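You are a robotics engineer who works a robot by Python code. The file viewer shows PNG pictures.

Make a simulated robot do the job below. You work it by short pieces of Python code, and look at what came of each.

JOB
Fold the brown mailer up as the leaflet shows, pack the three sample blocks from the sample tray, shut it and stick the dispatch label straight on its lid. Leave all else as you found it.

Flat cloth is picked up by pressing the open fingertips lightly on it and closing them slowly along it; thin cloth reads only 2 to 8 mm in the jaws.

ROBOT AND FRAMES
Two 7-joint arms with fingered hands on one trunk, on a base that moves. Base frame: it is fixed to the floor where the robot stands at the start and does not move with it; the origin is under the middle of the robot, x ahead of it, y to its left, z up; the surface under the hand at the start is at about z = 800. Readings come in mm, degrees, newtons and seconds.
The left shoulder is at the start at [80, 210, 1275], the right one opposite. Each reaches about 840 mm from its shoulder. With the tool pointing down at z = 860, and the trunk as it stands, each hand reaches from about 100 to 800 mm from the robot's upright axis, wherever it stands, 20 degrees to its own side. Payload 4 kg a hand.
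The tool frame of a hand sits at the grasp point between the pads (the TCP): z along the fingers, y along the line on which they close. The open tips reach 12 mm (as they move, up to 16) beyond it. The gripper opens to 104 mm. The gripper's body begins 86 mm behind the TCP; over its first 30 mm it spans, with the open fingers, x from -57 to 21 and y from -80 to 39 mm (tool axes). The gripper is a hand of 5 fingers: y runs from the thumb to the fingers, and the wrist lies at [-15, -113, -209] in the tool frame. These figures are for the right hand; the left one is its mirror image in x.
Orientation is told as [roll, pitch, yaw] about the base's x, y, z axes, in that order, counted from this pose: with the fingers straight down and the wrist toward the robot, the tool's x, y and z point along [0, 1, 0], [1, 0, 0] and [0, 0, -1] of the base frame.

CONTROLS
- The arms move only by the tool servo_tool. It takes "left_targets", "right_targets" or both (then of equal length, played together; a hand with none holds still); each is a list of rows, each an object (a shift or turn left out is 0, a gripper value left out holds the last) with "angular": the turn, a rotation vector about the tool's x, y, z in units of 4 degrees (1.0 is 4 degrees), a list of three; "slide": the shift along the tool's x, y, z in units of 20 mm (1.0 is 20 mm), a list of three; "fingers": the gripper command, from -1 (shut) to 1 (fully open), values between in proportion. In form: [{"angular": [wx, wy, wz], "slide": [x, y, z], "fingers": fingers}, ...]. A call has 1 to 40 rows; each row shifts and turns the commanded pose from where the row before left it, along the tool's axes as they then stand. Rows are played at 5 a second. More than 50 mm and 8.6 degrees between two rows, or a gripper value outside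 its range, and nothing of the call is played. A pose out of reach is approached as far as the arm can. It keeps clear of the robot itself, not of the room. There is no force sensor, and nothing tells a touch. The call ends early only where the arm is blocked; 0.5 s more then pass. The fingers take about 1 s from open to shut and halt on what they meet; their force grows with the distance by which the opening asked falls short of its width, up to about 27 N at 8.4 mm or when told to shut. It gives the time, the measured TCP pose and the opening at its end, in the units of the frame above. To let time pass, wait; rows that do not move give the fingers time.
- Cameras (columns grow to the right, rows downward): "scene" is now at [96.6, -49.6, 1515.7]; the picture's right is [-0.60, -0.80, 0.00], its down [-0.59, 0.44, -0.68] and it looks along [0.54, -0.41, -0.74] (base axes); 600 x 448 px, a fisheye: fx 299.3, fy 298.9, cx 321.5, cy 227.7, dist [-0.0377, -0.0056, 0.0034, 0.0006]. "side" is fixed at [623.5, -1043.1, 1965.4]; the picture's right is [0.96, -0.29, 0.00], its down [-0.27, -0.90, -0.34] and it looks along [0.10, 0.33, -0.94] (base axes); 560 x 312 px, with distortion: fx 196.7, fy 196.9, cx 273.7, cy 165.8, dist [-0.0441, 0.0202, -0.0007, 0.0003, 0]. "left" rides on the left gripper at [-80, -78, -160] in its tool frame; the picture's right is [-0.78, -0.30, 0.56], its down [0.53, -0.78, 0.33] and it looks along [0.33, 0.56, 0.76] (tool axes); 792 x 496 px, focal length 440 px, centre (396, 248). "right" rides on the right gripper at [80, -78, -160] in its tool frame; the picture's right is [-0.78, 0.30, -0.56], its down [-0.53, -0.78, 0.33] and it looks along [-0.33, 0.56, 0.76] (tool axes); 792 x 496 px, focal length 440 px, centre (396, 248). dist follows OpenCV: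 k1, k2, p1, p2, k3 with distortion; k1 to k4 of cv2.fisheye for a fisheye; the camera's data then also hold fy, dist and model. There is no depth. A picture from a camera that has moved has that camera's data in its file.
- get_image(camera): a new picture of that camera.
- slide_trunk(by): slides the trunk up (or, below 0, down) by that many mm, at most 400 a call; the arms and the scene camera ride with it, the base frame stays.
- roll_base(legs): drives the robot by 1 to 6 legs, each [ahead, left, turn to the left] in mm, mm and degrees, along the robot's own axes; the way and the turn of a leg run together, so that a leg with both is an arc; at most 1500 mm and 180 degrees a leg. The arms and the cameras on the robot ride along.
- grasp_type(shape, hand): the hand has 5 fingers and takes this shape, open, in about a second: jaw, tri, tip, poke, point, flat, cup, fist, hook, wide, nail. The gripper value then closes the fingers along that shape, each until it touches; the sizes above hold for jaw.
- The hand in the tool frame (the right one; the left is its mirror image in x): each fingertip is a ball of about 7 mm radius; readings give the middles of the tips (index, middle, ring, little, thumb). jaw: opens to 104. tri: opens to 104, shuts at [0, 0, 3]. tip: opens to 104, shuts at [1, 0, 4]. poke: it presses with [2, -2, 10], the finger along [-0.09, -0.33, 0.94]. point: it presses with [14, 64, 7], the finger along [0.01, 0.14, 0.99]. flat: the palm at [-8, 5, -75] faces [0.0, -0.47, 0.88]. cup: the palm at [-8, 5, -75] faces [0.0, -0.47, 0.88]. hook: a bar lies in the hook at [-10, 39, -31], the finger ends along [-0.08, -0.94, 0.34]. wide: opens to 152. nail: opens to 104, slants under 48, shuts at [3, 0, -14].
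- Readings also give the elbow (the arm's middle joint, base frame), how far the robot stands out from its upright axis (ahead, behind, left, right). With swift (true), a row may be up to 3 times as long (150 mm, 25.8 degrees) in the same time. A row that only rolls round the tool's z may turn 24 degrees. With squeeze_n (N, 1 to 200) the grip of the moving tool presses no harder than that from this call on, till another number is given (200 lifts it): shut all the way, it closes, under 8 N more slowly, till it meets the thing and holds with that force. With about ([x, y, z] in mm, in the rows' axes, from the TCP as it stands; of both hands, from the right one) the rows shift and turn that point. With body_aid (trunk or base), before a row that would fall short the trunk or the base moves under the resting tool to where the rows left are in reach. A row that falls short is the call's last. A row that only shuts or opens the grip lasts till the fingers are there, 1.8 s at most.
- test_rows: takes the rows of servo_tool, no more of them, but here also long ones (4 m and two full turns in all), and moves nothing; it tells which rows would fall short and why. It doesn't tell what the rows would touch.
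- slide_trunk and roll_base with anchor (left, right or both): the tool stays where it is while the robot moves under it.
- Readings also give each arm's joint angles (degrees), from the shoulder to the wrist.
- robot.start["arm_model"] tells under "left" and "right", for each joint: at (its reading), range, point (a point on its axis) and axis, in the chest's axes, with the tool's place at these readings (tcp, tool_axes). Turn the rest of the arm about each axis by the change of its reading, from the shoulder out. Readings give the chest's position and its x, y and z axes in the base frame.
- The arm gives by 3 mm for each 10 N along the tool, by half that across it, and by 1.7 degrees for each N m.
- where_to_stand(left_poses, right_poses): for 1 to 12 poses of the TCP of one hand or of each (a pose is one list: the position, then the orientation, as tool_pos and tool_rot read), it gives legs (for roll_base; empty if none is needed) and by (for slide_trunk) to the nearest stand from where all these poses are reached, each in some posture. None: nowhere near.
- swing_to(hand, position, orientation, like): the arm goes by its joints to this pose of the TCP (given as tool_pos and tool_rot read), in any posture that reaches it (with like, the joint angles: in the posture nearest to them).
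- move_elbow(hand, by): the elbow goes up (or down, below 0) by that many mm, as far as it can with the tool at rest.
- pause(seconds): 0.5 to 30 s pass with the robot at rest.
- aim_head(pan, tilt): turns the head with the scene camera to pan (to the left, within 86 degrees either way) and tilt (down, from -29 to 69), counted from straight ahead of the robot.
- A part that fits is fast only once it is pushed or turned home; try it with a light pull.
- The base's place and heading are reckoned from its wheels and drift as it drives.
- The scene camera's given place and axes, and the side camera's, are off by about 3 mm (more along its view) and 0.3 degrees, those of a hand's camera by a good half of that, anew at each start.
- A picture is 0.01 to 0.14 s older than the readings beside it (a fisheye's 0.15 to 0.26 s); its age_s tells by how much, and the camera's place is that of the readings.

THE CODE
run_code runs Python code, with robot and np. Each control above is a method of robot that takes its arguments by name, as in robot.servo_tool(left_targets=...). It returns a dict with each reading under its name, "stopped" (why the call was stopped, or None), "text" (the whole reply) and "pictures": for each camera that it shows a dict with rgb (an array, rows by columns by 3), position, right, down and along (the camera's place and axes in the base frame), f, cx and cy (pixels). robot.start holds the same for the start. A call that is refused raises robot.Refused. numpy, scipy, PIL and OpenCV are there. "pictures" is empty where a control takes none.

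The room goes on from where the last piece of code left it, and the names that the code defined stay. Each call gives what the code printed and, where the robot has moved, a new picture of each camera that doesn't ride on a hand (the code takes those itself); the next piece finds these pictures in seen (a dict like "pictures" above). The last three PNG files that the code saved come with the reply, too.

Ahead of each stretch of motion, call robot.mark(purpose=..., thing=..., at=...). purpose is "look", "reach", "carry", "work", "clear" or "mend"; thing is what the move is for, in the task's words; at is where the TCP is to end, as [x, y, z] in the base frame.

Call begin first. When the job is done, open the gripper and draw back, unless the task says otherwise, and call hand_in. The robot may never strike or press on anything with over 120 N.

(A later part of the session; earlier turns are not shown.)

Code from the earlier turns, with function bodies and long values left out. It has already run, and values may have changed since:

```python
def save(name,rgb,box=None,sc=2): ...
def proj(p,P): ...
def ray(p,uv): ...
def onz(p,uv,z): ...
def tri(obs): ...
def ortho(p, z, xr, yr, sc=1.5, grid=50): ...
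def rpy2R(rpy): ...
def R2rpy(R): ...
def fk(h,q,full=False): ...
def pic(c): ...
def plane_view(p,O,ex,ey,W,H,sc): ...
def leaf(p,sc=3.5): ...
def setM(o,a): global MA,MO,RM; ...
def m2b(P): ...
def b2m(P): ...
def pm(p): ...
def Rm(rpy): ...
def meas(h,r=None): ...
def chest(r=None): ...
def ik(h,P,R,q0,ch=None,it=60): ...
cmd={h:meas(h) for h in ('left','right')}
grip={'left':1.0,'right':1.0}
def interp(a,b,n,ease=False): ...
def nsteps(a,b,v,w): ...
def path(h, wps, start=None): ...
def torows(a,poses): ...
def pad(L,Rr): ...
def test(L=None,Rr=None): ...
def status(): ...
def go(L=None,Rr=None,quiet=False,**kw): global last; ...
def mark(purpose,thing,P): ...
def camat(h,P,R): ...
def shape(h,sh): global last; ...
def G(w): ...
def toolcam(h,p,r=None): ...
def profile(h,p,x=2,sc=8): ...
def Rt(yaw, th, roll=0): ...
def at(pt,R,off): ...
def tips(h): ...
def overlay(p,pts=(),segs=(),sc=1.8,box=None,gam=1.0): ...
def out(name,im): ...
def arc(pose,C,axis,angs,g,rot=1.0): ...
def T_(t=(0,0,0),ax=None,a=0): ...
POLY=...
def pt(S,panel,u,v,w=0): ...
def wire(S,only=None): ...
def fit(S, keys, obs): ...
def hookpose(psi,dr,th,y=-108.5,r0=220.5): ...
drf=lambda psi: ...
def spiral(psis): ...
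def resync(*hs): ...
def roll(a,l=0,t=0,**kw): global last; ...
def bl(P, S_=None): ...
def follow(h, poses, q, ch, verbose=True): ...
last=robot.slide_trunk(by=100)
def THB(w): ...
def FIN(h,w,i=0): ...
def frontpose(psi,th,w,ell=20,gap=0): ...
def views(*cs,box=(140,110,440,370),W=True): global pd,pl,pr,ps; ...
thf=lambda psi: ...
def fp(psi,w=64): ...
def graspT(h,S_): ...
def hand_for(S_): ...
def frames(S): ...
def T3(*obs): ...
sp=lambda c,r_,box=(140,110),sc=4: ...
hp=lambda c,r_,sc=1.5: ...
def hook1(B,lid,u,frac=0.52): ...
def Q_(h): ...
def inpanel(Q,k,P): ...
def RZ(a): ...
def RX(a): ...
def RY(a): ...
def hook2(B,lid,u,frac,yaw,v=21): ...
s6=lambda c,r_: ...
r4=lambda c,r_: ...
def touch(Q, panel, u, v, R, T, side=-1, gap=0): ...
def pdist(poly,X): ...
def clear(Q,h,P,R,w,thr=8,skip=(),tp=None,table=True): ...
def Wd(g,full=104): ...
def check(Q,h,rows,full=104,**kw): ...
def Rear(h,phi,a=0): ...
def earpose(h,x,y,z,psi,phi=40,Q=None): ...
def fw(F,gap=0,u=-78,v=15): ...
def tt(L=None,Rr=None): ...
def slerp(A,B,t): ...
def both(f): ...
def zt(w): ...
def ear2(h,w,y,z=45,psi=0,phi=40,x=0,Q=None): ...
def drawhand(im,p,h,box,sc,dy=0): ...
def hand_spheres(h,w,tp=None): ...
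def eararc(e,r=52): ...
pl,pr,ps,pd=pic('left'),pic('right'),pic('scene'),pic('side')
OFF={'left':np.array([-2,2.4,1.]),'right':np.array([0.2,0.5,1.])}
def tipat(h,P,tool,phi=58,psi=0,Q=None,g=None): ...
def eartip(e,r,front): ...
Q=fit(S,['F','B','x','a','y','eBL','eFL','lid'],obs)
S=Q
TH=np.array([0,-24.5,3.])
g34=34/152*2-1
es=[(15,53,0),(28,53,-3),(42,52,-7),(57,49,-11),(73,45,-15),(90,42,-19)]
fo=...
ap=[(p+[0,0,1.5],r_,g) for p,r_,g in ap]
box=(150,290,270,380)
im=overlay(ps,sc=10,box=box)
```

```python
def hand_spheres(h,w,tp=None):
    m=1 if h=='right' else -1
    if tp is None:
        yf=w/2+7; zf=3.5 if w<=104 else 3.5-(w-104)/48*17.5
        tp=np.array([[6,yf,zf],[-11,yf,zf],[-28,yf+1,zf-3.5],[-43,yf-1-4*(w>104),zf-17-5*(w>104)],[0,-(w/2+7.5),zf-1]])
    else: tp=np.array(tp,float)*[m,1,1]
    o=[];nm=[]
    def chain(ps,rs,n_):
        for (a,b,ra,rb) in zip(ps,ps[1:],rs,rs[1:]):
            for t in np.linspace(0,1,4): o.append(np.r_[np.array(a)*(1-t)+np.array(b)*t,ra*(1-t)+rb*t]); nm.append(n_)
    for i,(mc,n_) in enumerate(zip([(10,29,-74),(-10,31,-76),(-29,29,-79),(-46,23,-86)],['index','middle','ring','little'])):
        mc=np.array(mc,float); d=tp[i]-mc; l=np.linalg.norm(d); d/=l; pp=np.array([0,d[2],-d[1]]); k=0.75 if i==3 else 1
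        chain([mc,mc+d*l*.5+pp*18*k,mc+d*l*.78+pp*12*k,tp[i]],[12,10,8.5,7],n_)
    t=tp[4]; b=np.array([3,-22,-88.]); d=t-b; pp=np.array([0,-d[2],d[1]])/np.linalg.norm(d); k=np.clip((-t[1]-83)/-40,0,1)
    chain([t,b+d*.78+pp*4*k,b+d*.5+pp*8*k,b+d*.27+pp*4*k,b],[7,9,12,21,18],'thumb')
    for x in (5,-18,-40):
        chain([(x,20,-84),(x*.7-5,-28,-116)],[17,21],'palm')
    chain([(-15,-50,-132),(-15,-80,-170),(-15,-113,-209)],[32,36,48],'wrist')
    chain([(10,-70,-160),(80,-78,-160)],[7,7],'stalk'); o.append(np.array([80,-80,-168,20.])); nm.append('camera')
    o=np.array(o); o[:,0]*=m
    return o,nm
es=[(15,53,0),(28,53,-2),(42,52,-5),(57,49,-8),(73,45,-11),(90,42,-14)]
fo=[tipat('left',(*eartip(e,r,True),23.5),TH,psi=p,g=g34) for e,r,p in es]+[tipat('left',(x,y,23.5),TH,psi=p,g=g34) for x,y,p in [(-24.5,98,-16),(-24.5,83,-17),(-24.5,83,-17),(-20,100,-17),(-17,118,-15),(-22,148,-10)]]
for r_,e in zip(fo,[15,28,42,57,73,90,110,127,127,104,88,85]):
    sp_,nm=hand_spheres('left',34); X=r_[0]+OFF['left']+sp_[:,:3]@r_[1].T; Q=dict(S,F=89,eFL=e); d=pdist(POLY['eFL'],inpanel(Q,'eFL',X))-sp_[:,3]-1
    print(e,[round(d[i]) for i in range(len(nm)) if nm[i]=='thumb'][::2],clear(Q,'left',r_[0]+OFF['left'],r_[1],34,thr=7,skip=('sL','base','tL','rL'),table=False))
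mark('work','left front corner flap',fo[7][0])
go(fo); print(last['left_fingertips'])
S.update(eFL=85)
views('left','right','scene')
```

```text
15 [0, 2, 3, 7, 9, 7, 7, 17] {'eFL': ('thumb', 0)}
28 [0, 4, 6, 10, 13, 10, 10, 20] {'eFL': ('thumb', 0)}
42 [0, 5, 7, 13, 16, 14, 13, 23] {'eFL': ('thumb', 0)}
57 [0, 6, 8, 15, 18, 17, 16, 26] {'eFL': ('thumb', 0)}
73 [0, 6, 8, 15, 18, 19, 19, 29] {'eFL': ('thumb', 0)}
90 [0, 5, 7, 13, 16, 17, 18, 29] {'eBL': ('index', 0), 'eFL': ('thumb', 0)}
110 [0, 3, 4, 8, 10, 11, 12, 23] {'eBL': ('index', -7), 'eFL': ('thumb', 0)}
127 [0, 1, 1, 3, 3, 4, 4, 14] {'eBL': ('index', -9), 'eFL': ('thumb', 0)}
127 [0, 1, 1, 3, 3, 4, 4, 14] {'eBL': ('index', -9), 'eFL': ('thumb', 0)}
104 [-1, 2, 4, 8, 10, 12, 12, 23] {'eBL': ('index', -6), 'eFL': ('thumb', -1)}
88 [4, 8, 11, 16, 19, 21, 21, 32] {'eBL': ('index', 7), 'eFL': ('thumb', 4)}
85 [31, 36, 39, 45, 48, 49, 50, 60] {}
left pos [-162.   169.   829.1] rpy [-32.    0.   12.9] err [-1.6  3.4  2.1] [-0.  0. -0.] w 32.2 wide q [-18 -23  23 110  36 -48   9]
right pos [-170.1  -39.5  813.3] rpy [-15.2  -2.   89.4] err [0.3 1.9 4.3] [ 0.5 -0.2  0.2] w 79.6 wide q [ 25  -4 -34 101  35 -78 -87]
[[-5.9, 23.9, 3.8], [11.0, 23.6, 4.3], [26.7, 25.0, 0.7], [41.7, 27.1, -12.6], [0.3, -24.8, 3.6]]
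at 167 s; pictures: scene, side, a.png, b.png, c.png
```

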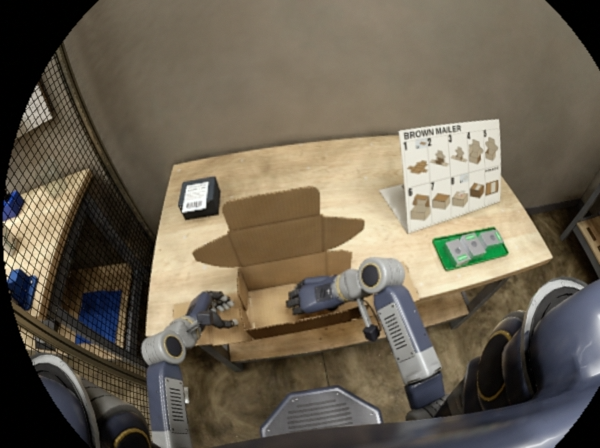

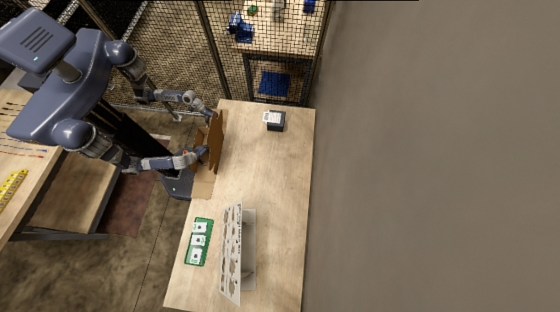

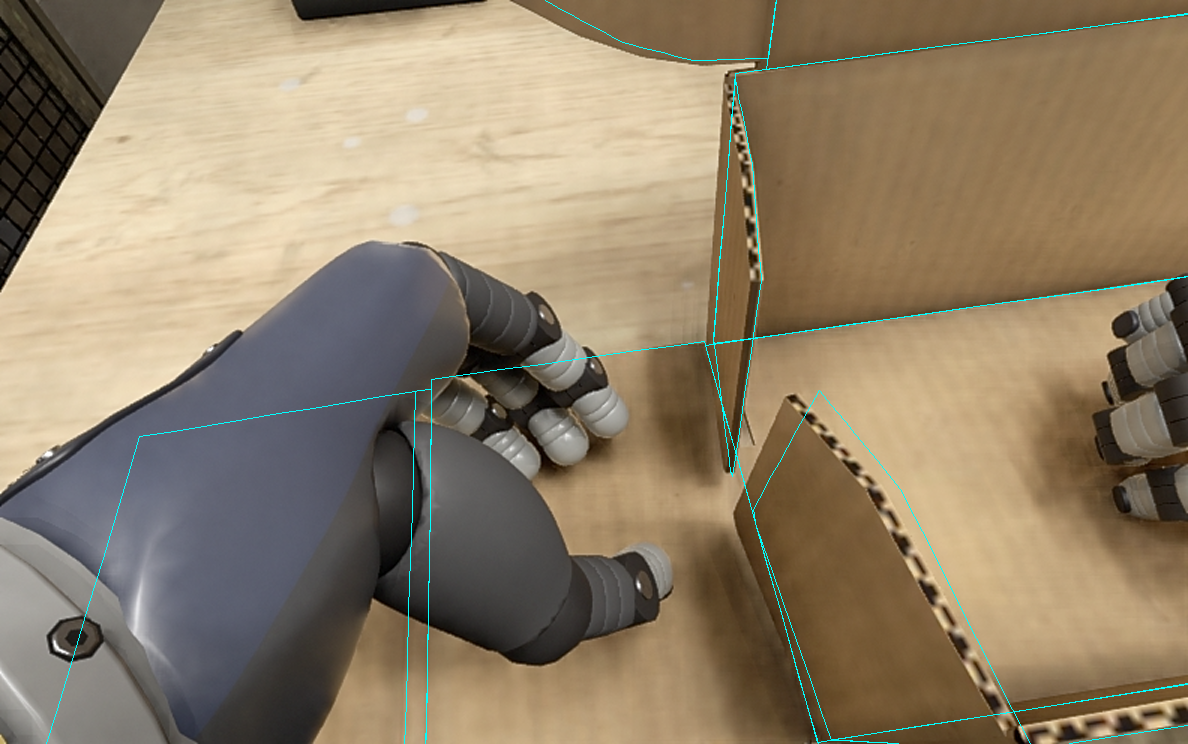

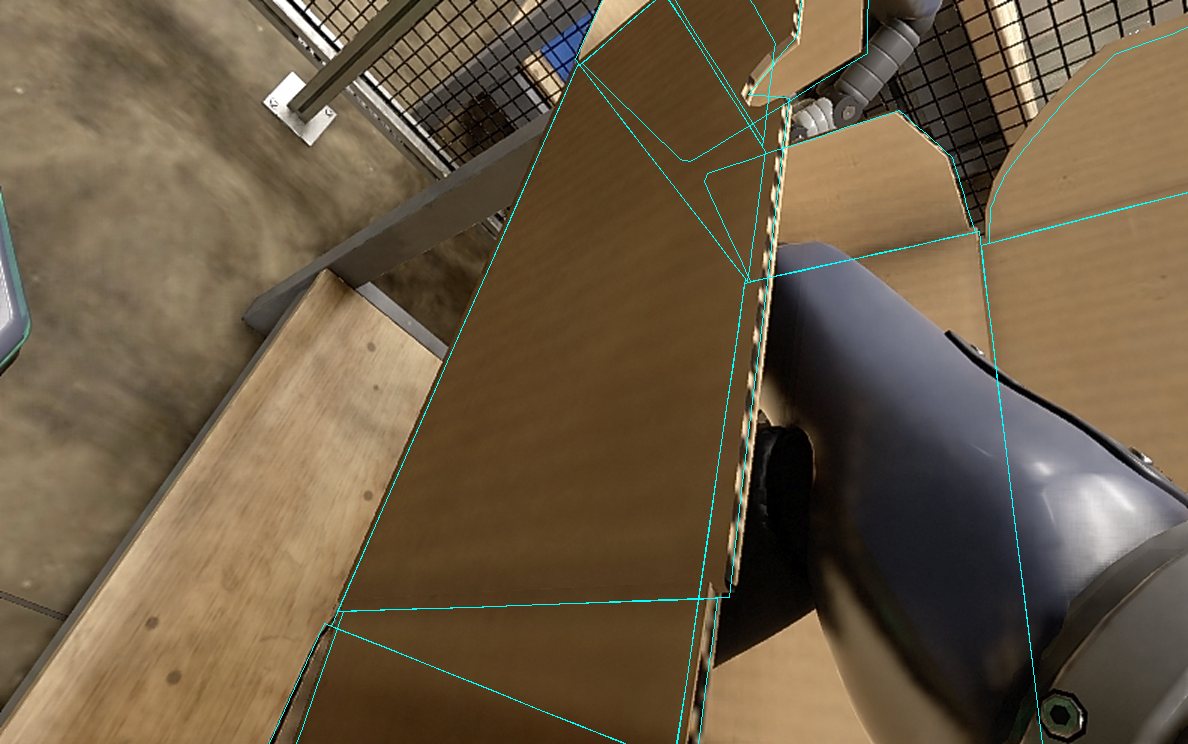

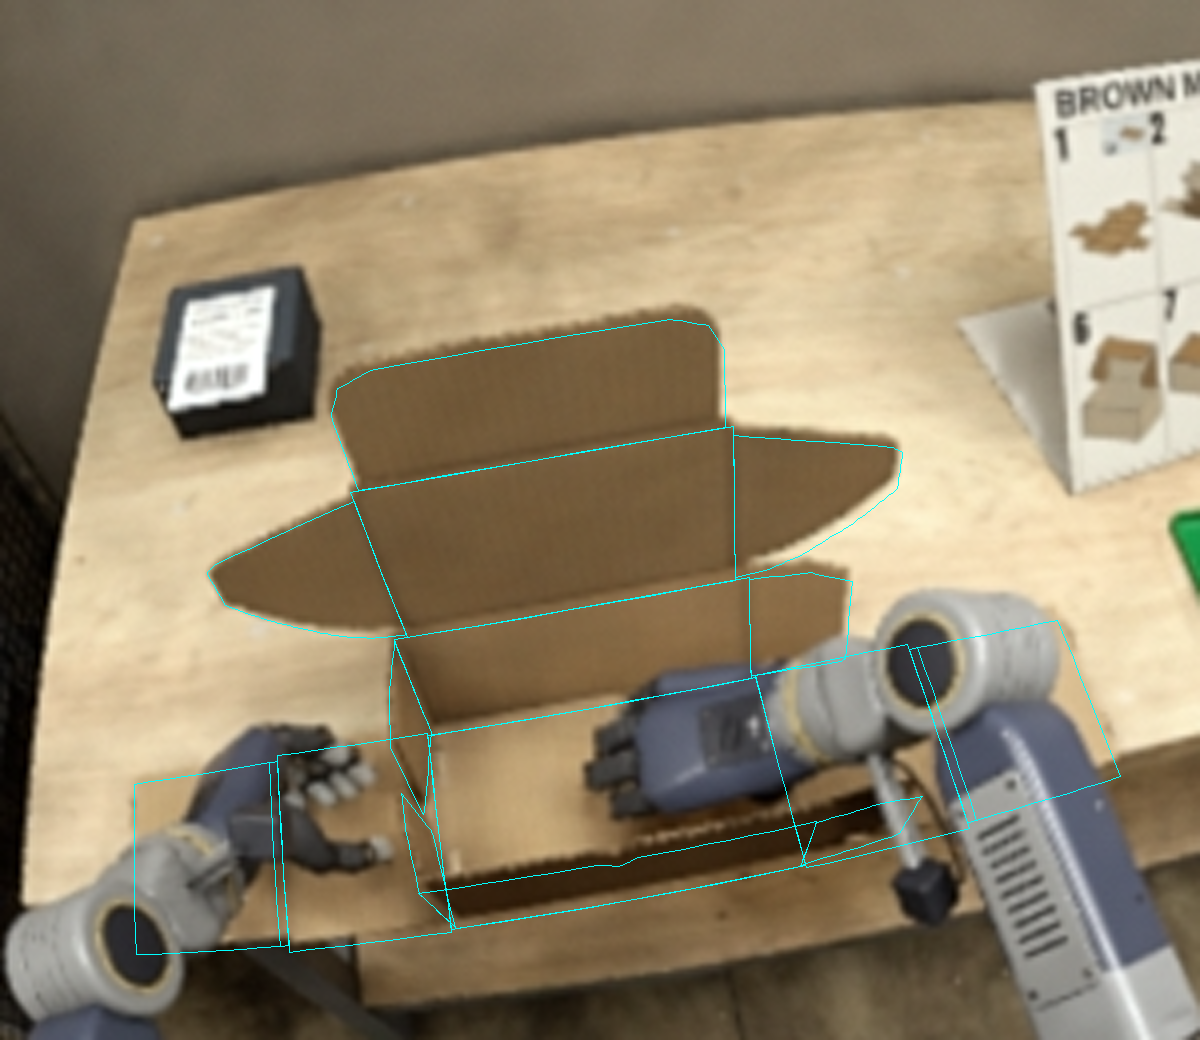

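```python
obs=[(pl,'eBL',(85,62.5),hp(757,280)),(pl,'eBL',(98.5,37),hp(748,172)),(pl,'eBL',(6,62.5),hp(728,468)),(pl,'dL',(3,0),hp(757,63)),(pl,'F',(-102.5,105),hp(1020,735)),(pl,'eFL',(-85,62.5),hp(792,398)),(pl,'eFL',(-98.5,37),hp(876,495)),(pl,'eFL',(-6,62.5),hp(737,512)),
 (pl,'base',(22,102.2),hp(748,446)),(pl,'sL',(68.3,104),hp(430,383)),(pr,'F',(-102.5,-105),hp(733,585)),(pr,'F',(-102.5,-11),hp(786,102)),(pr,'eBL',(85,62.5),hp(899,111)),
 (ps,'rL',(-61,101.5),sp(134,942+10)),(ps,'rR',(-61,-101.5),sp(1127,768+10))]
S=fit(S,['F','B','x','a','y','eBL','eFL'],obs)
def side_state(sd,s,rho,Q=None):
    Q=dict(Q or S); Q['s'+sd]=s; Q['t'+sd]=rho/2; Q['r'+sd]=rho/2; return Q
def pushpose(h,s,rho,yaw,th,w,u,r,gap=0,Q=None,roll=0):
    # index tip at (u,r) of the side/roll-over, hand moved along the normal to first touch
    sd='L' if h=='left' else 'R'; sg=1 if h=='left' else -1; Q=side_state(sd,s,rho,Q); fr=frames(Q)
    R=Rt(sg*yaw+Q['a'],th,sg*roll); F_=fr['r'+sd]; n=F_[:3,2]; sp_,nm=hand_spheres(h,w)
    tipx=sp_[11,:3]; P=(F_@[u,sg*(r-110),0,1])[:3]-R@tipx; keep=[i for i in range(len(nm)) if nm[i] in('index','middle','ring','little')]
    def dist(k):
        X=P-n*k+sp_[keep,:3]@R.T; return min((pdist(POLY[p+sd],inpanel(Q,p+sd,X))-sp_[keep,3]-1.5).min() for p in 'sr')
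    k=70
    while k>-5:
        d=dist(k)
        if d<0.3: break
        k-=max(d*0.8,0.3)
    return P-n*(k+gap)-OFF[h],R,w/152*2-1,Q
st=[(0,0,-5,80,104,-45,148),(6,8,-6,80,104,-44,148),(16,16,-12,79,100,-42,147),(27,22,-24,75,88,-38,146),(39,24,-40,69,74,-32,145),(52,25,-57,62,62,-26,145),(66,25,-73,54,56,-22,145),(79,25,-85,48,56,-21,145),(90,25,-90,44,56,-21,146)]
PP=[pushpose('left',*a) for a in st]
for a,p in zip(st,PP): print(a[0],p[0].round(),clear(p[3],'left',p[0]+OFF['left'],p[1],a[4],thr=12))
p0=pushpose('left',*st[0],gap=10)
P,R=cmd['left']
A=path('left',[((-215,215,850),slerp(R,p0[1],0.3),-0.3,35),((-285,255,810),slerp(R,p0[1],0.65),0.1,35),(p0[0]+[-38,0,0],p0[1],p0[2],35),(*p0[:3],20)])
check(S,'left',A,full=152,thr=10)
B_=path('left',[(*p[:3],26) for p in PP],start=A[-1]); print(len(A),len(B_),tt(A+B_))
follow('left',[p[:2] for p in A[3::4]+[A[-1]]+PP[2::2]],Q_('left'),chest())
```

```text
{'F': 84.5, 'B': 83.1, 'x': -156.4, 'a': 2.9, 'y': 15.8, 'eBL': 82.2, 'eFL': 81.5} res [ 0.2  1.7 -0.4 -4.9  0.9  5.5  3.6 -2.7  1.7  4.  -0.8 -3.6 -0.7 -4.4
 -1.   0.3 -1.2 -0.3 -1.7 -2.5  1.4  0.8  4.4 -3.6 -0.6 -2.1 -0.1  0.5
 -2.3 -0.3]
0 [-226.  273.  725.] {'rL': ('ring', 1), 'table': ('middle', 10)}
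6 [-225.  276.  747.] {'rL': ('index', 1), 'table': ('middle', 10)}
16 [-222.  273.  783.] {'rL': ('index', 1)}
27 [-218.  262.  822.] {'rL': ('index', 1)}
39 [-209.  244.  858.] {'rL': ('index', 1)}
52 [-197.  223.  889.] {'rL': ('index', 1)}
66 [-187.  196.  911.] {'rL': ('index', 1)}
79 [-179.  166.  921.] {'rL': ('index', 1)}
90 [-176.  139.  925.] {'rL': ('index', 1)}
l 13 [-226  273  715] 104 {'table': ('middle', 8)}
14 19 left hand would fall short: row 12 (row 12: joint 6 at its end (1 is at the shoulder); short by 13.0 mm and 4.0 degrees; another posture of the arm reaches the last pose; with body_aid the robot looks for a place from which the rows are in reach)
l [-215.  215.  850.] [-32 -52  20 113  57   3 -11] miss 0.2 elbow [-686.  335. 1082.] wrist [-414.  276.  967.]
l [-285.  255.  810.] [-42 -53   5  82  40  65  -2] miss 0.3 elbow [-661.  375. 1086.] wrist [-520.  287.  836.]
l [-264.  273.  715.] [-71  -8  73   2   0 115   9] miss 19.5 elbow [-506.  252.  958.] wrist [-489.  294.  661.]
l [-226.  273.  715.] [-95  -8  85   2  11 112   8] miss 19.7 elbow [-488.  257.  957.] wrist [-454.  294.  661.]
l [-222.  273.  783.] [-31 -19  38  38  -8  96  16] miss 0.1 elbow [-574.  258.  975.] wrist [-444.  323.  711.]
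l [-209.  244.  858.] [-48 -37  45  69 -17  77  37] miss 0.1 elbow [-611.  344. 1022.] wrist [-388.  399.  828.]
l [-187.  196.  911.] [-83 -52  61  80 -26  71  59] miss 0.0 elbow [-521.  449. 1076.] wrist [-253.  423.  942.]
l [-176.  139.  925.] [-103  -59   67   83  -30   67   68] miss 0.0 elbow [-432.  471. 1108.] wrist [-172.  367.  997.]
at 167 s; pictures: scene, side
```

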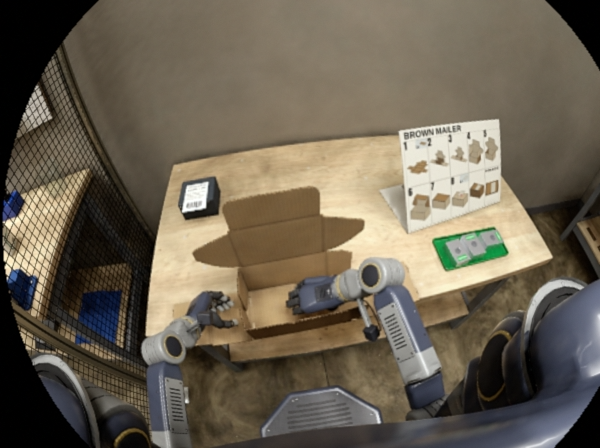

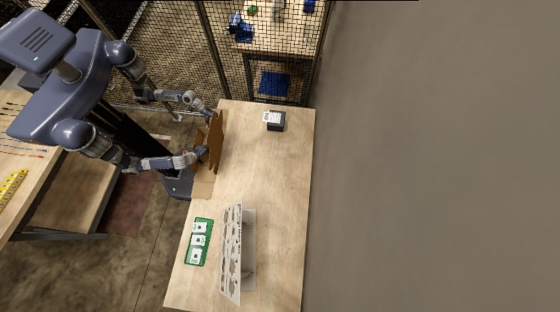

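```python
st=[(0,0,-6,63,130,-45,148),(6,8,-7,63,126,-44,148),(16,16,-12,63,118,-42,147),(27,22,-24,62,108,-38,146),(39,24,-40,60,97,-32,145),(52,25,-56,56,85,-26,145),(66,25,-72,51,74,-22,145),(78,25,-84,46,65,-21,145),(86,22,-90,43,58,-21,146)]
PP=[pushpose('left',*a) for a in st]
for a,p in zip(st,PP): print(a[0],p[0].round(),clear(p[3],'left',p[0]+OFF['left'],p[1],a[4],thr=12))
p0=pushpose('left',*st[0],gap=9)
P,R=cmd['left']
A=path('left',[((-222,215,850),slerp(R,p0[1],0.35),-0.3,35),((-300,258,800),slerp(R,p0[1],0.8),0.4,35),(p0[0]+[-38,0,2],p0[1],p0[2],35),(*p0[:3],20)])
check(S,'left',A,full=152,thr=10)
B_=path('left',[(*p[:3],26) for p in PP],start=A[-1]); print(len(A),len(B_),tt(A+B_))
print([round(Wd(b[2],152)) for b in B_])
follow('left',[p[:2] for p in A[3::4]+[A[-1]]+PP[2::2]],Q_('left'),chest());
```

```text
0 [-239.  274.  711.] {'rL': ('ring', 1), 'table': ('middle', 10)}
6 [-239.  278.  738.] {'rL': ('index', 1), 'table': ('middle', 9)}
16 [-236.  277.  776.] {'rL': ('index', 1)}
27 [-231.  268.  817.] {'rL': ('index', 1)}
39 [-218.  251.  852.] {'rL': ('index', 1)}
52 [-204.  231.  881.] {'rL': ('index', 1)}
66 [-190.  202.  905.] {'rL': ('index', 1)}
78 [-181.  173.  919.] {'rL': ('index', 1)}
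86 [-176.  153.  926.] {'rL': ('index', 1)}
l 11 [-239  274  702] 130 {'table': ('middle', 8)}
12 19 every row is in reach
[130, 128, 126, 122, 118, 113, 108, 104, 101, 97, 93, 89, 85, 81, 78, 74, 70, 65, 58]
l [-242.  226.  838.] [-38 -57  15 109  52  20 -10] miss 0.3 elbow [-685.  366. 1108.] wrist [-449.  278.  944.]
l [-292.  263.  768.] [-41 -46   6  69  35  71  -5] miss 0.2 elbow [-649.  358. 1060.] wrist [-528.  294.  792.]
l [-239.  274.  702.] [-52 -23  20  32  31  87   1] miss 0.1 elbow [-561.  312.  985.] wrist [-476.  302.  696.]
l [-239.  274.  702.] [-52 -23  20  32  31  87   1] miss 0.0 elbow [-561.  312.  985.] wrist [-476.  302.  696.]
l [-236.  277.  776.] [-51 -40  18  61  30  75  -1] miss 0.3 elbow [-607.  367. 1034.] wrist [-469.  329.  770.]
l [-218.  251.  852.] [-73 -58  27  76  23  68  13] miss 0.0 elbow [-559.  460. 1108.] wrist [-399.  407.  858.]
l [-190.  202.  905.] [-92 -66  48  81  -3  65  44] miss 0.1 elbow [-479.  491. 1143.] wrist [-259.  426.  949.]
l [-176.  153.  926.] [-105  -66   61   82  -21   66   63] miss 0.1 elbow [-418.  485. 1140.] wrist [-173.  379. 1001.]
at 167 s; pictures: scene, side
```

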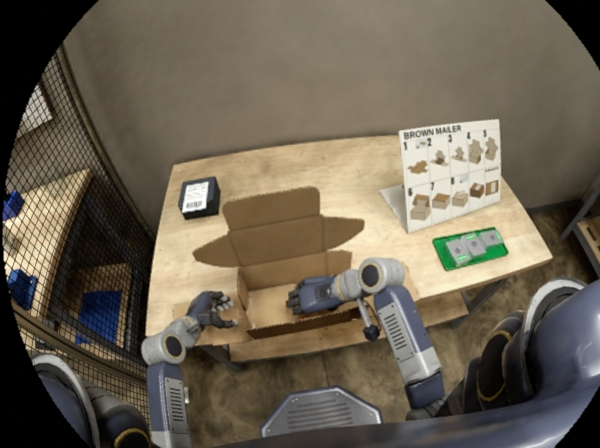

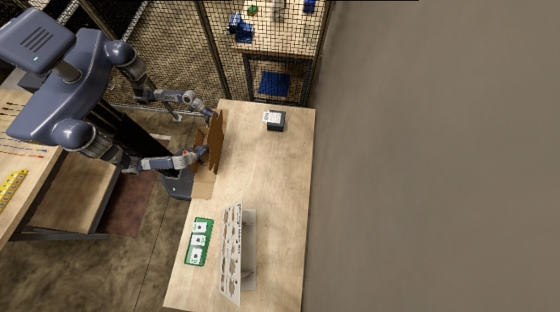

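```python
ro=[pushpose('left',90,rho,-90,th,w,-21,146) for rho,th,w in [(30,42,56),(50,38,50),(70,33,43),(90,28,38),(112,22,36),(135,12,36),(158,5,26),(178,2,10)]]
for p in ro: print(p[0].round(),clear(p[3],'left',p[0]+OFF['left'],p[1],Wd(p[2],152),thr=10))
C_=path('left',[(*p[:3],26) for p in ro],start=B_[-1]); print(tt(A+B_+C_))
Rin=RZ(S['a'])@RY(-7)@Rt(90,1.0)
P,R=cmd['right']
Rr=path('right',[(P+[0,0,12],R,None,12),(bl([-12,-76,19]),Rin,None,12),(bl([-12,-76,6]),Rin,None,7)])
check(S,'right',Rr,full=152,skip=('base','sR','tR','rR'),table=False)
for rho in (90,105,120,135,150): print(rho,clear(side_state('L',90,rho),'right',Rr[-1][0]+[0,0,6],Rr[-1][1],80,thr=30,skip=('base','sR','F','eFR','B','eBR','tR'),table=False))
mark('reach','left side panel of the mailer',A[-1][0])
go(A,Rr); print(last['left_fingertips'],inpanel(S,'base',tips('left')).round(),inpanel(S,'base',tips('right')).round())
views('left','right','scene',box=(140,160,440,420))
```

```text
[-176.  137.  925.] {'rL': ('index', 1)}
[-175.  123.  923.] {'rL': ('index', 1)}
[-174.  112.  918.] {'eFL': ('thumb', 3), 'sL': ('thumb', 6), 'tL': ('thumb', 7), 'rL': ('index', 1)}
[-174.  105.  909.] {'eFL': ('thumb', -6), 'sL': ('thumb', -1), 'tL': ('thumb', 3), 'rL': ('index', 1)}
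[-174.  103.  897.] {'eFL': ('thumb', -8), 'sL': ('thumb', -2), 'tL': ('thumb', 6), 'rL': ('index', 1)}
[-174.  109.  886.] {'eFL': ('thumb', -1), 'sL': ('thumb', 5), 'rL': ('index', 1)}
[-174.  113.  878.] {'eFL': ('thumb', -1), 'sL': ('thumb', 5), 'rL': ('index', 1)}
[-175.  116.  873.] {'eFL': ('thumb', -6), 'sL': ('thumb', 0), 'tL': ('thumb', 7), 'rL': ('little', 1)}
left hand would fall short: row 39, 40 (row 39: joint 1 at its end (1 is at the shoulder); short by 9.0 mm and 7.0 degrees; another posture of the arm reaches the last pose; with body_aid the robot looks for a place from which the rows are in reach)
90 {}
105 {'rL': ('ring', 23)}
120 {'rL': ('middle', 24)}
135 {}
150 {}
left pos [-240.1  277.   701.7] rpy [ -0.2 -63.1  -3.4] err [-0.8  2.6 -0.7] [-0.1 -0.1 -0.5] w 123.7 wide q [-52 -23  21  32  29  87   2]
right pos [-164.6  -59.6  813.8] rpy [-7.  -0.7 93.1] err [0.  1.  5.8] [-0.3 -0.   0.1] w 82.3 wide q [ 25   6 -34  94  40 -88 -84]
[[-6.2, 69.5, -3.5], [11.1, 71.7, -4.0], [27.9, 72.2, -6.6], [42.4, 69.7, -27.8], [-0.3, -72.5, -6.3]] [[ -43.  256.  -37.]
 [ -40.  273.  -35.]
 [ -41.  290.  -33.]
 [ -59.  306.  -26.]
 [-109.  269. -162.]] [[ -18.  -28.    8.]
 [  -1.  -28.   10.]
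 [  16.  -27.   15.]
 [  29.  -27.   32.]
 [ -11. -123.    9.]]
at 171 s; pictures: scene, side, a.png, b.png, c.png
```

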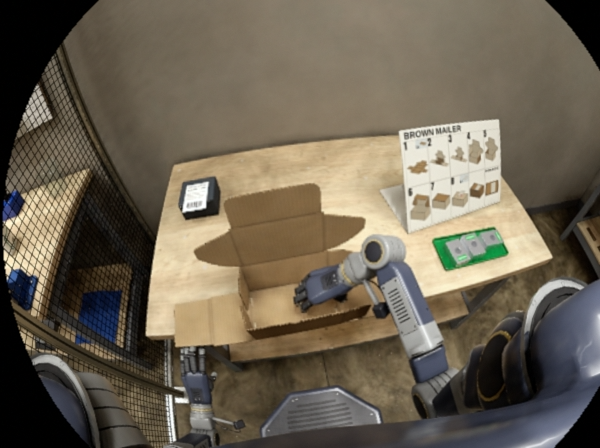

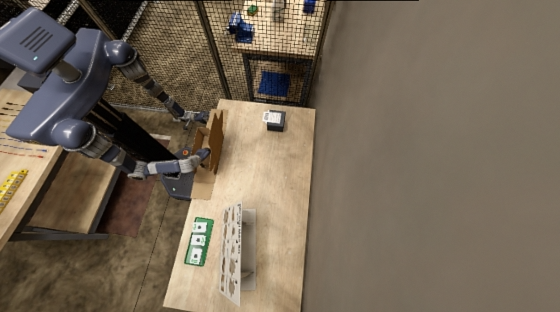

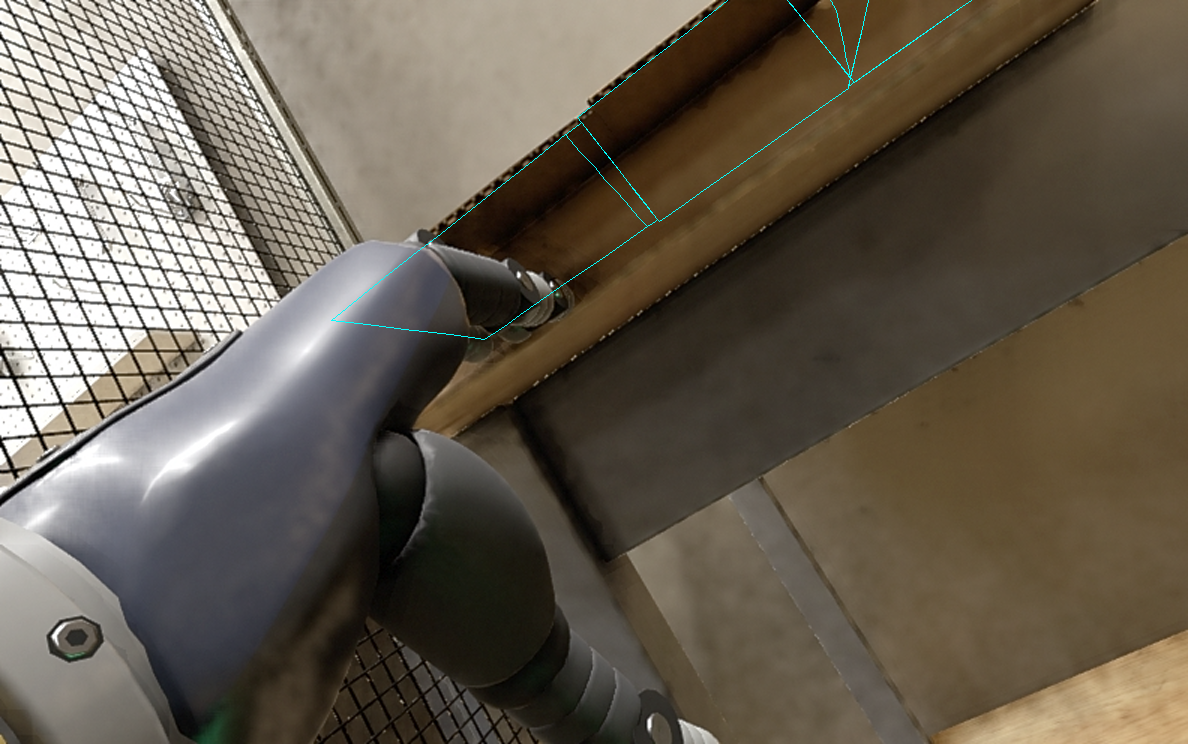

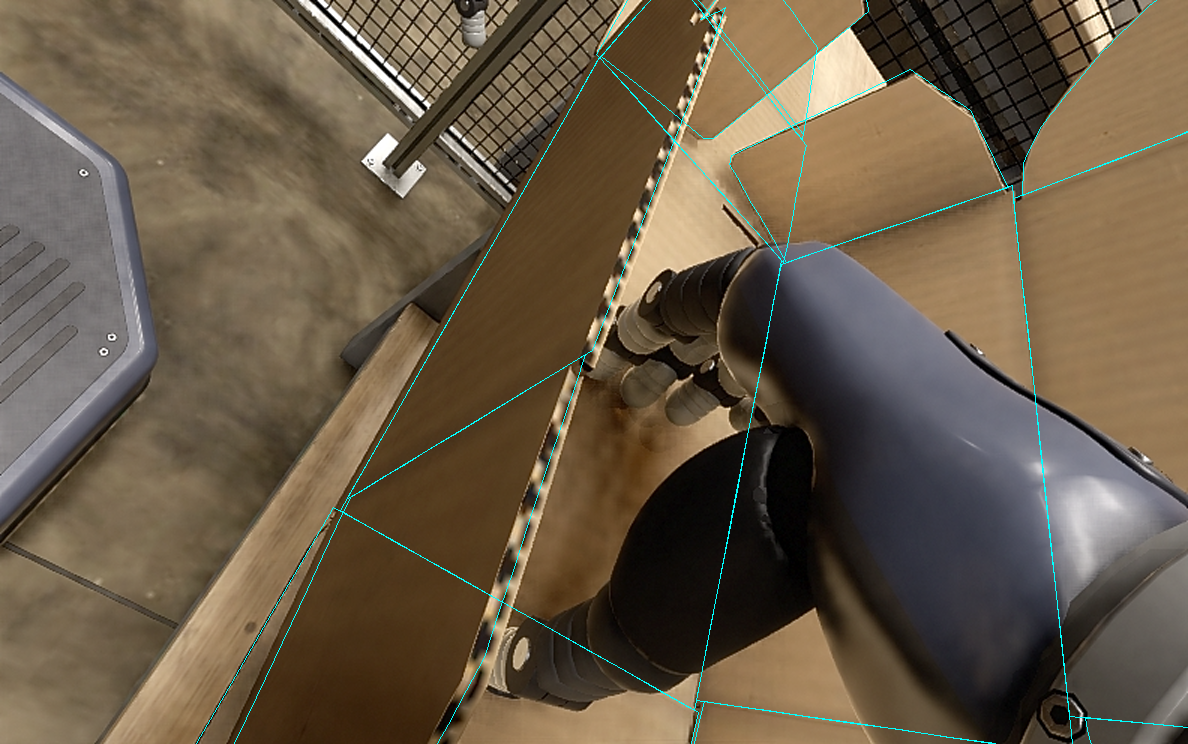

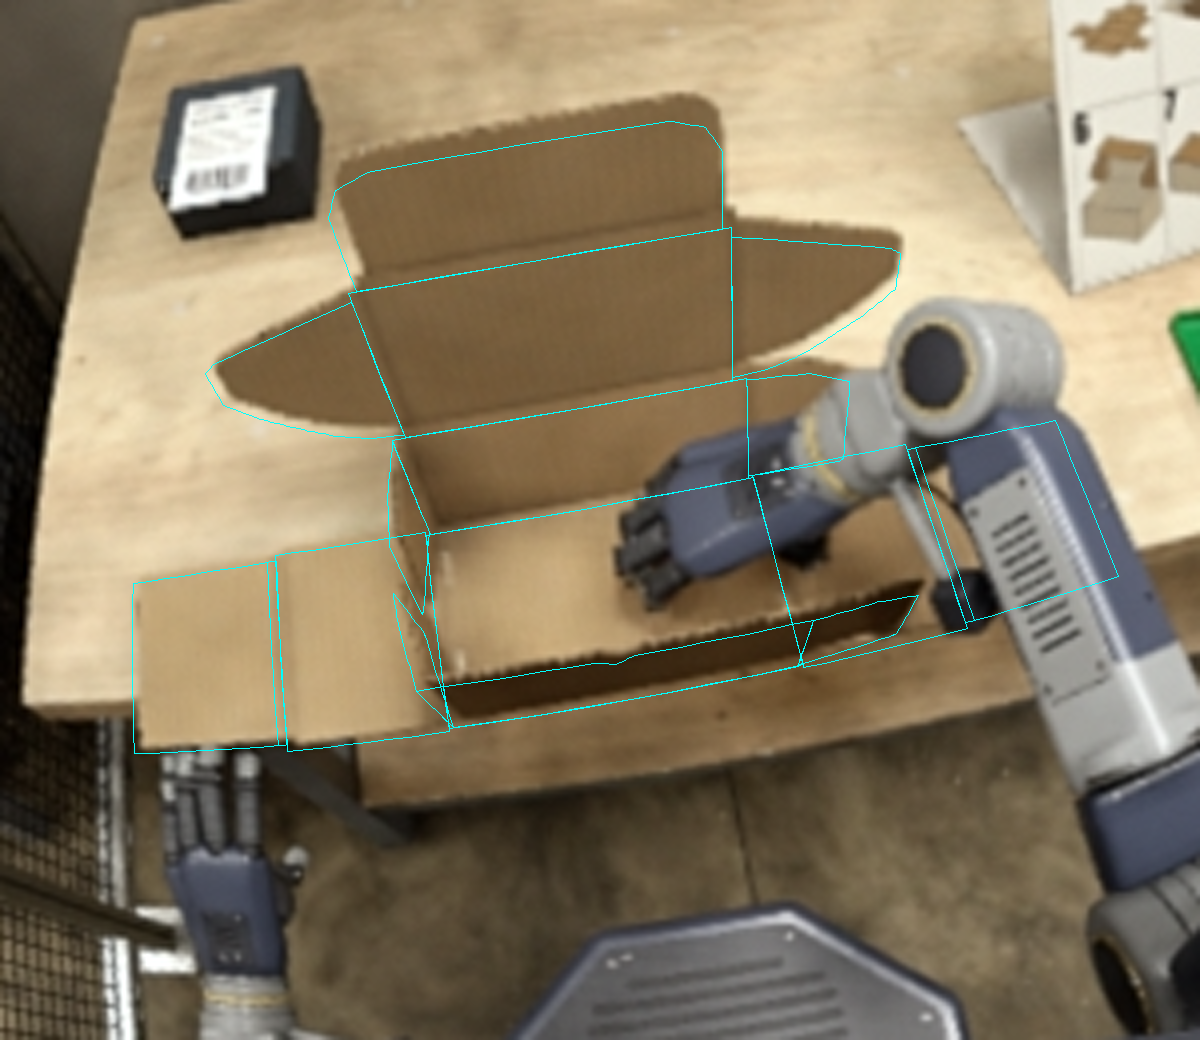

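```python
st[0]=(0,0,-6,63,130,-48,148); st[1]=(6,8,-7,63,126,-46.5,148); st[2]=(16,16,-12,63,118,-42,147)
PP=[pushpose('left',*a) for a in st]
B_=path('left',[(*p[:3],26) for p in PP])
mark('work','left side wall of the mailer',B_[-1][0])
go(B_); print(last['left_fingertips'],inpanel(S,'base',tips('left')).round())
S=side_state('L',86,22); S.update(eFL=86,eBL=86)
views('left','right','scene',box=(140,160,440,420))
```

```text
left pos [-177.6  154.1  925. ] rpy [ -0.1 -43.1 -87.3] err [-1.1  1.3 -0.6] [-0.1  0.1 -0.3] w 43.8 wide q [-105  -66   61   83  -21   66   62]
right pos [-163.7  -59.8  813.4] rpy [-7.1 -0.4 93.2] err [0.9 0.9 5.4] [-0.6 -0.1  0.2] w 76.4 wide q [ 25   6 -34  94  40 -88 -84]
[[-6.3, 27.5, 3.1], [10.8, 34.6, 2.6], [26.9, 36.5, 0.0], [42.0, 35.2, -10.0], [-1.0, -19.8, 1.3]] [[-21. 117. 140.]
 [ -3. 112. 145.]
 [ 13. 112. 148.]
 [ 28. 120. 154.]
 [-15. 153. 109.]]
at 175 s; pictures: scene, side, a.png, b.png, c.png
```

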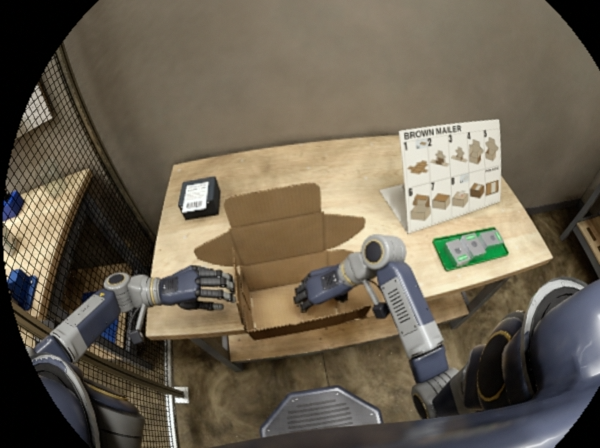

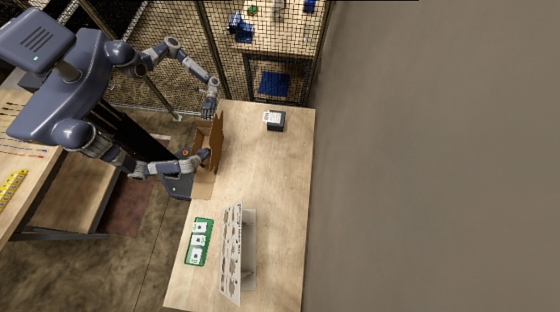

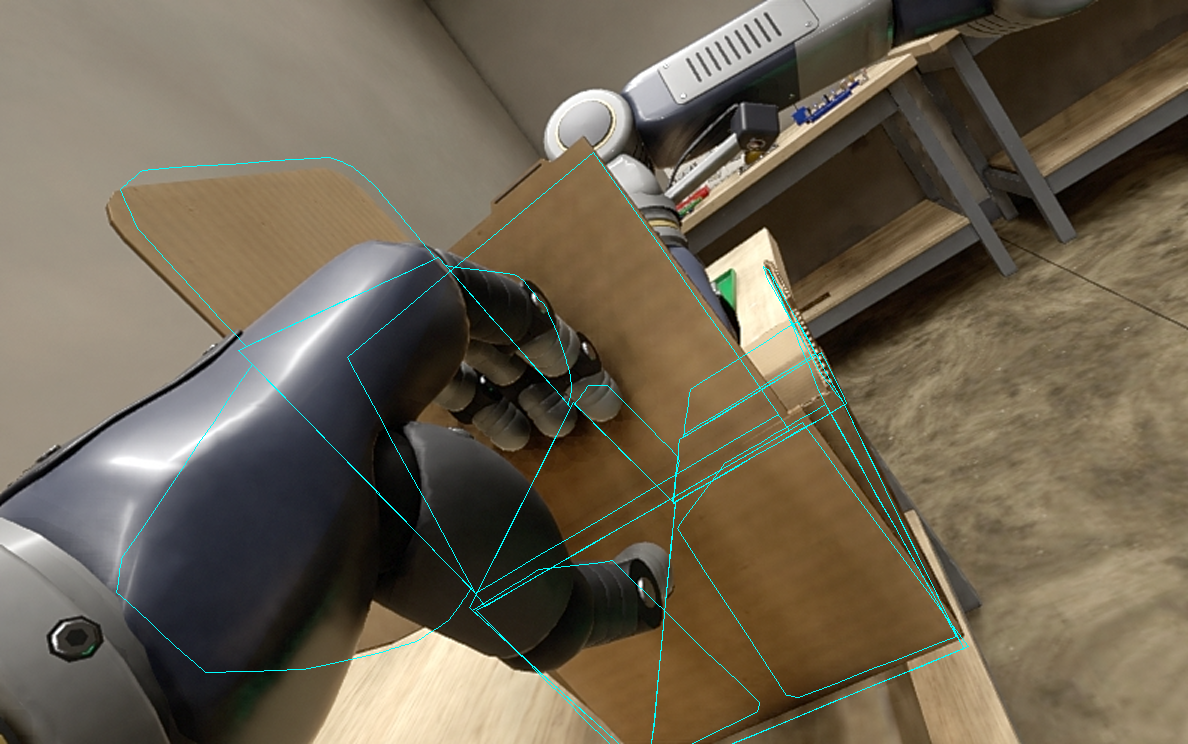

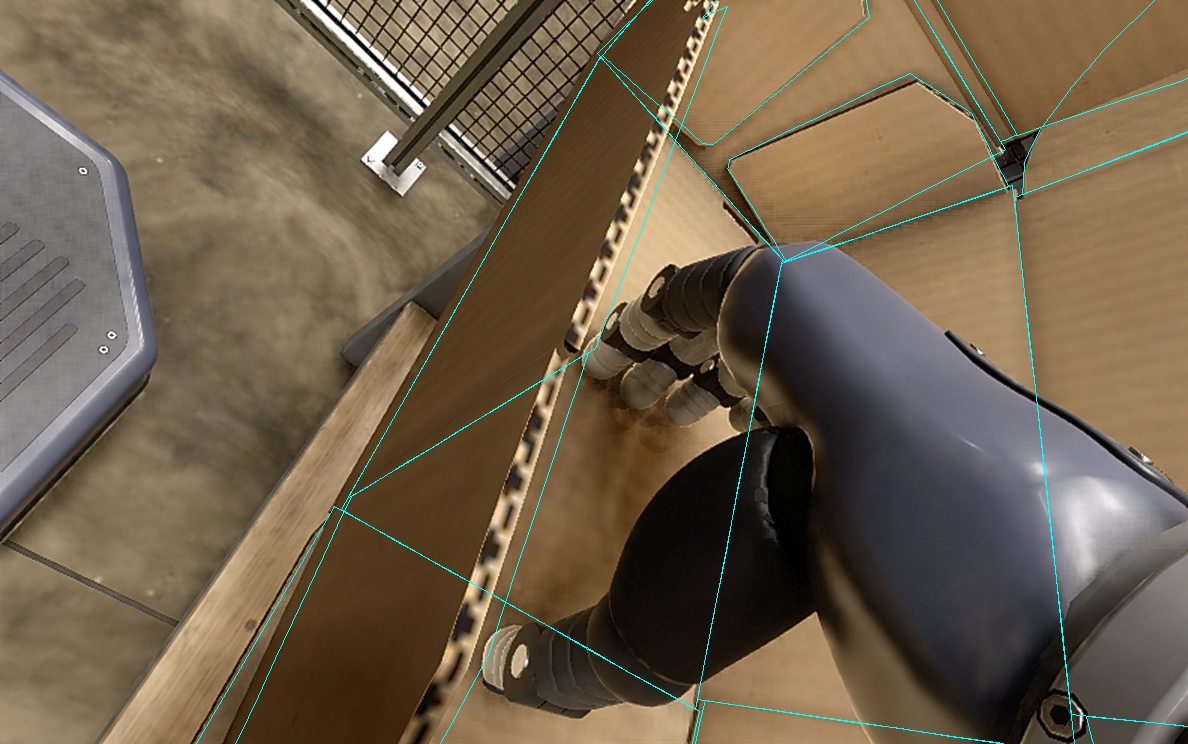

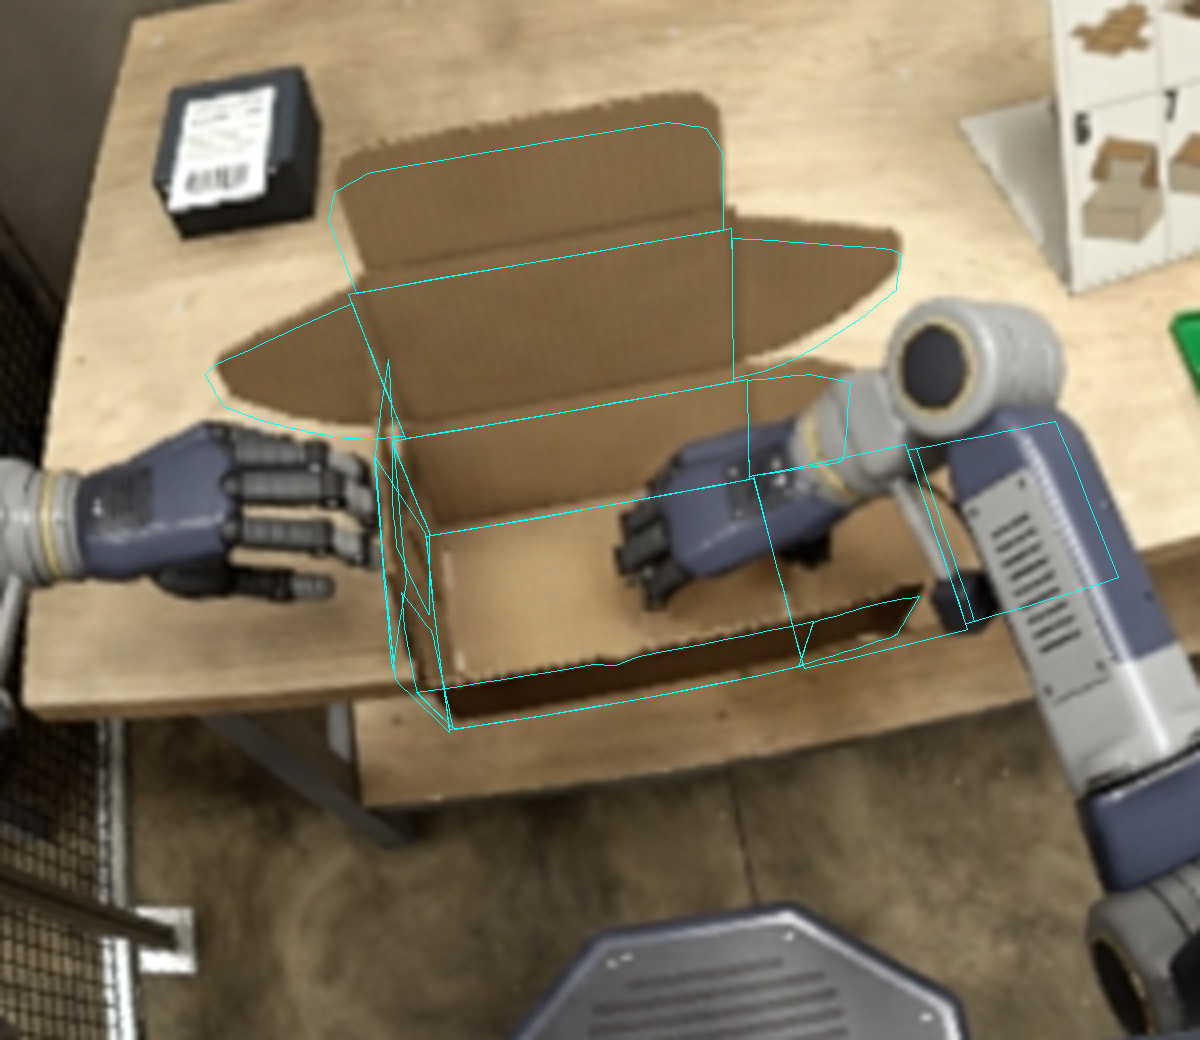

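```python
out('a.png',overlay(pr,sc=5,box=(460,0,720,190),gam=0.7))
out('b.png',overlay(pl,sc=5,box=(440,150,680,450),gam=0.6))
obs=[(pr,'F',(-102.5,-105),hp(570,345)),(pr,'eBL',(85,62.5),hp(917,80)),(pr,'eBL',(98.5,37),hp(972,116)),(pr,'eBL',(6,62.5),hp(728,161)),(pr,'eFL',(-85,62.5),hp(862,14)),(pr,'eFL',(-6,62.5),hp(706,146)),(pr,'sL',(68.3,104),hp(1003,152)),(pr,'dL',(3,0),hp(1024,196)),
(pl,'rL',(-61,101.5),hp(585,137)),(pl,'sL',(-68.3,0),hp(962,636)),(pl,'F',(-102.5,105),hp(832,395)),(pl,'eFR',(-85,-62.5),hp(770,262))]
Q=fit(S,['F','B','x','a','y','eBL','eFL','sL','tL'],obs)
```

```text
{'F': 83.9, 'B': 81.8, 'x': -158.4, 'a': 2.7, 'y': 13.2, 'eBL': 88.2, 'eFL': 87.6, 'sL': 87.1, 'tL': 1.2} res [-1.2  0.4 -2.9 -1.4  1.1  1.7 -0.2  0.   2.3  0.8  2.2 -0.1  0.5  0.1
 -1.1  2.5 -0.4  0.9  5.8  2.  -1.  -1.6  0.3  7.5]
at 175 s; pictures: a.png, b.png
```

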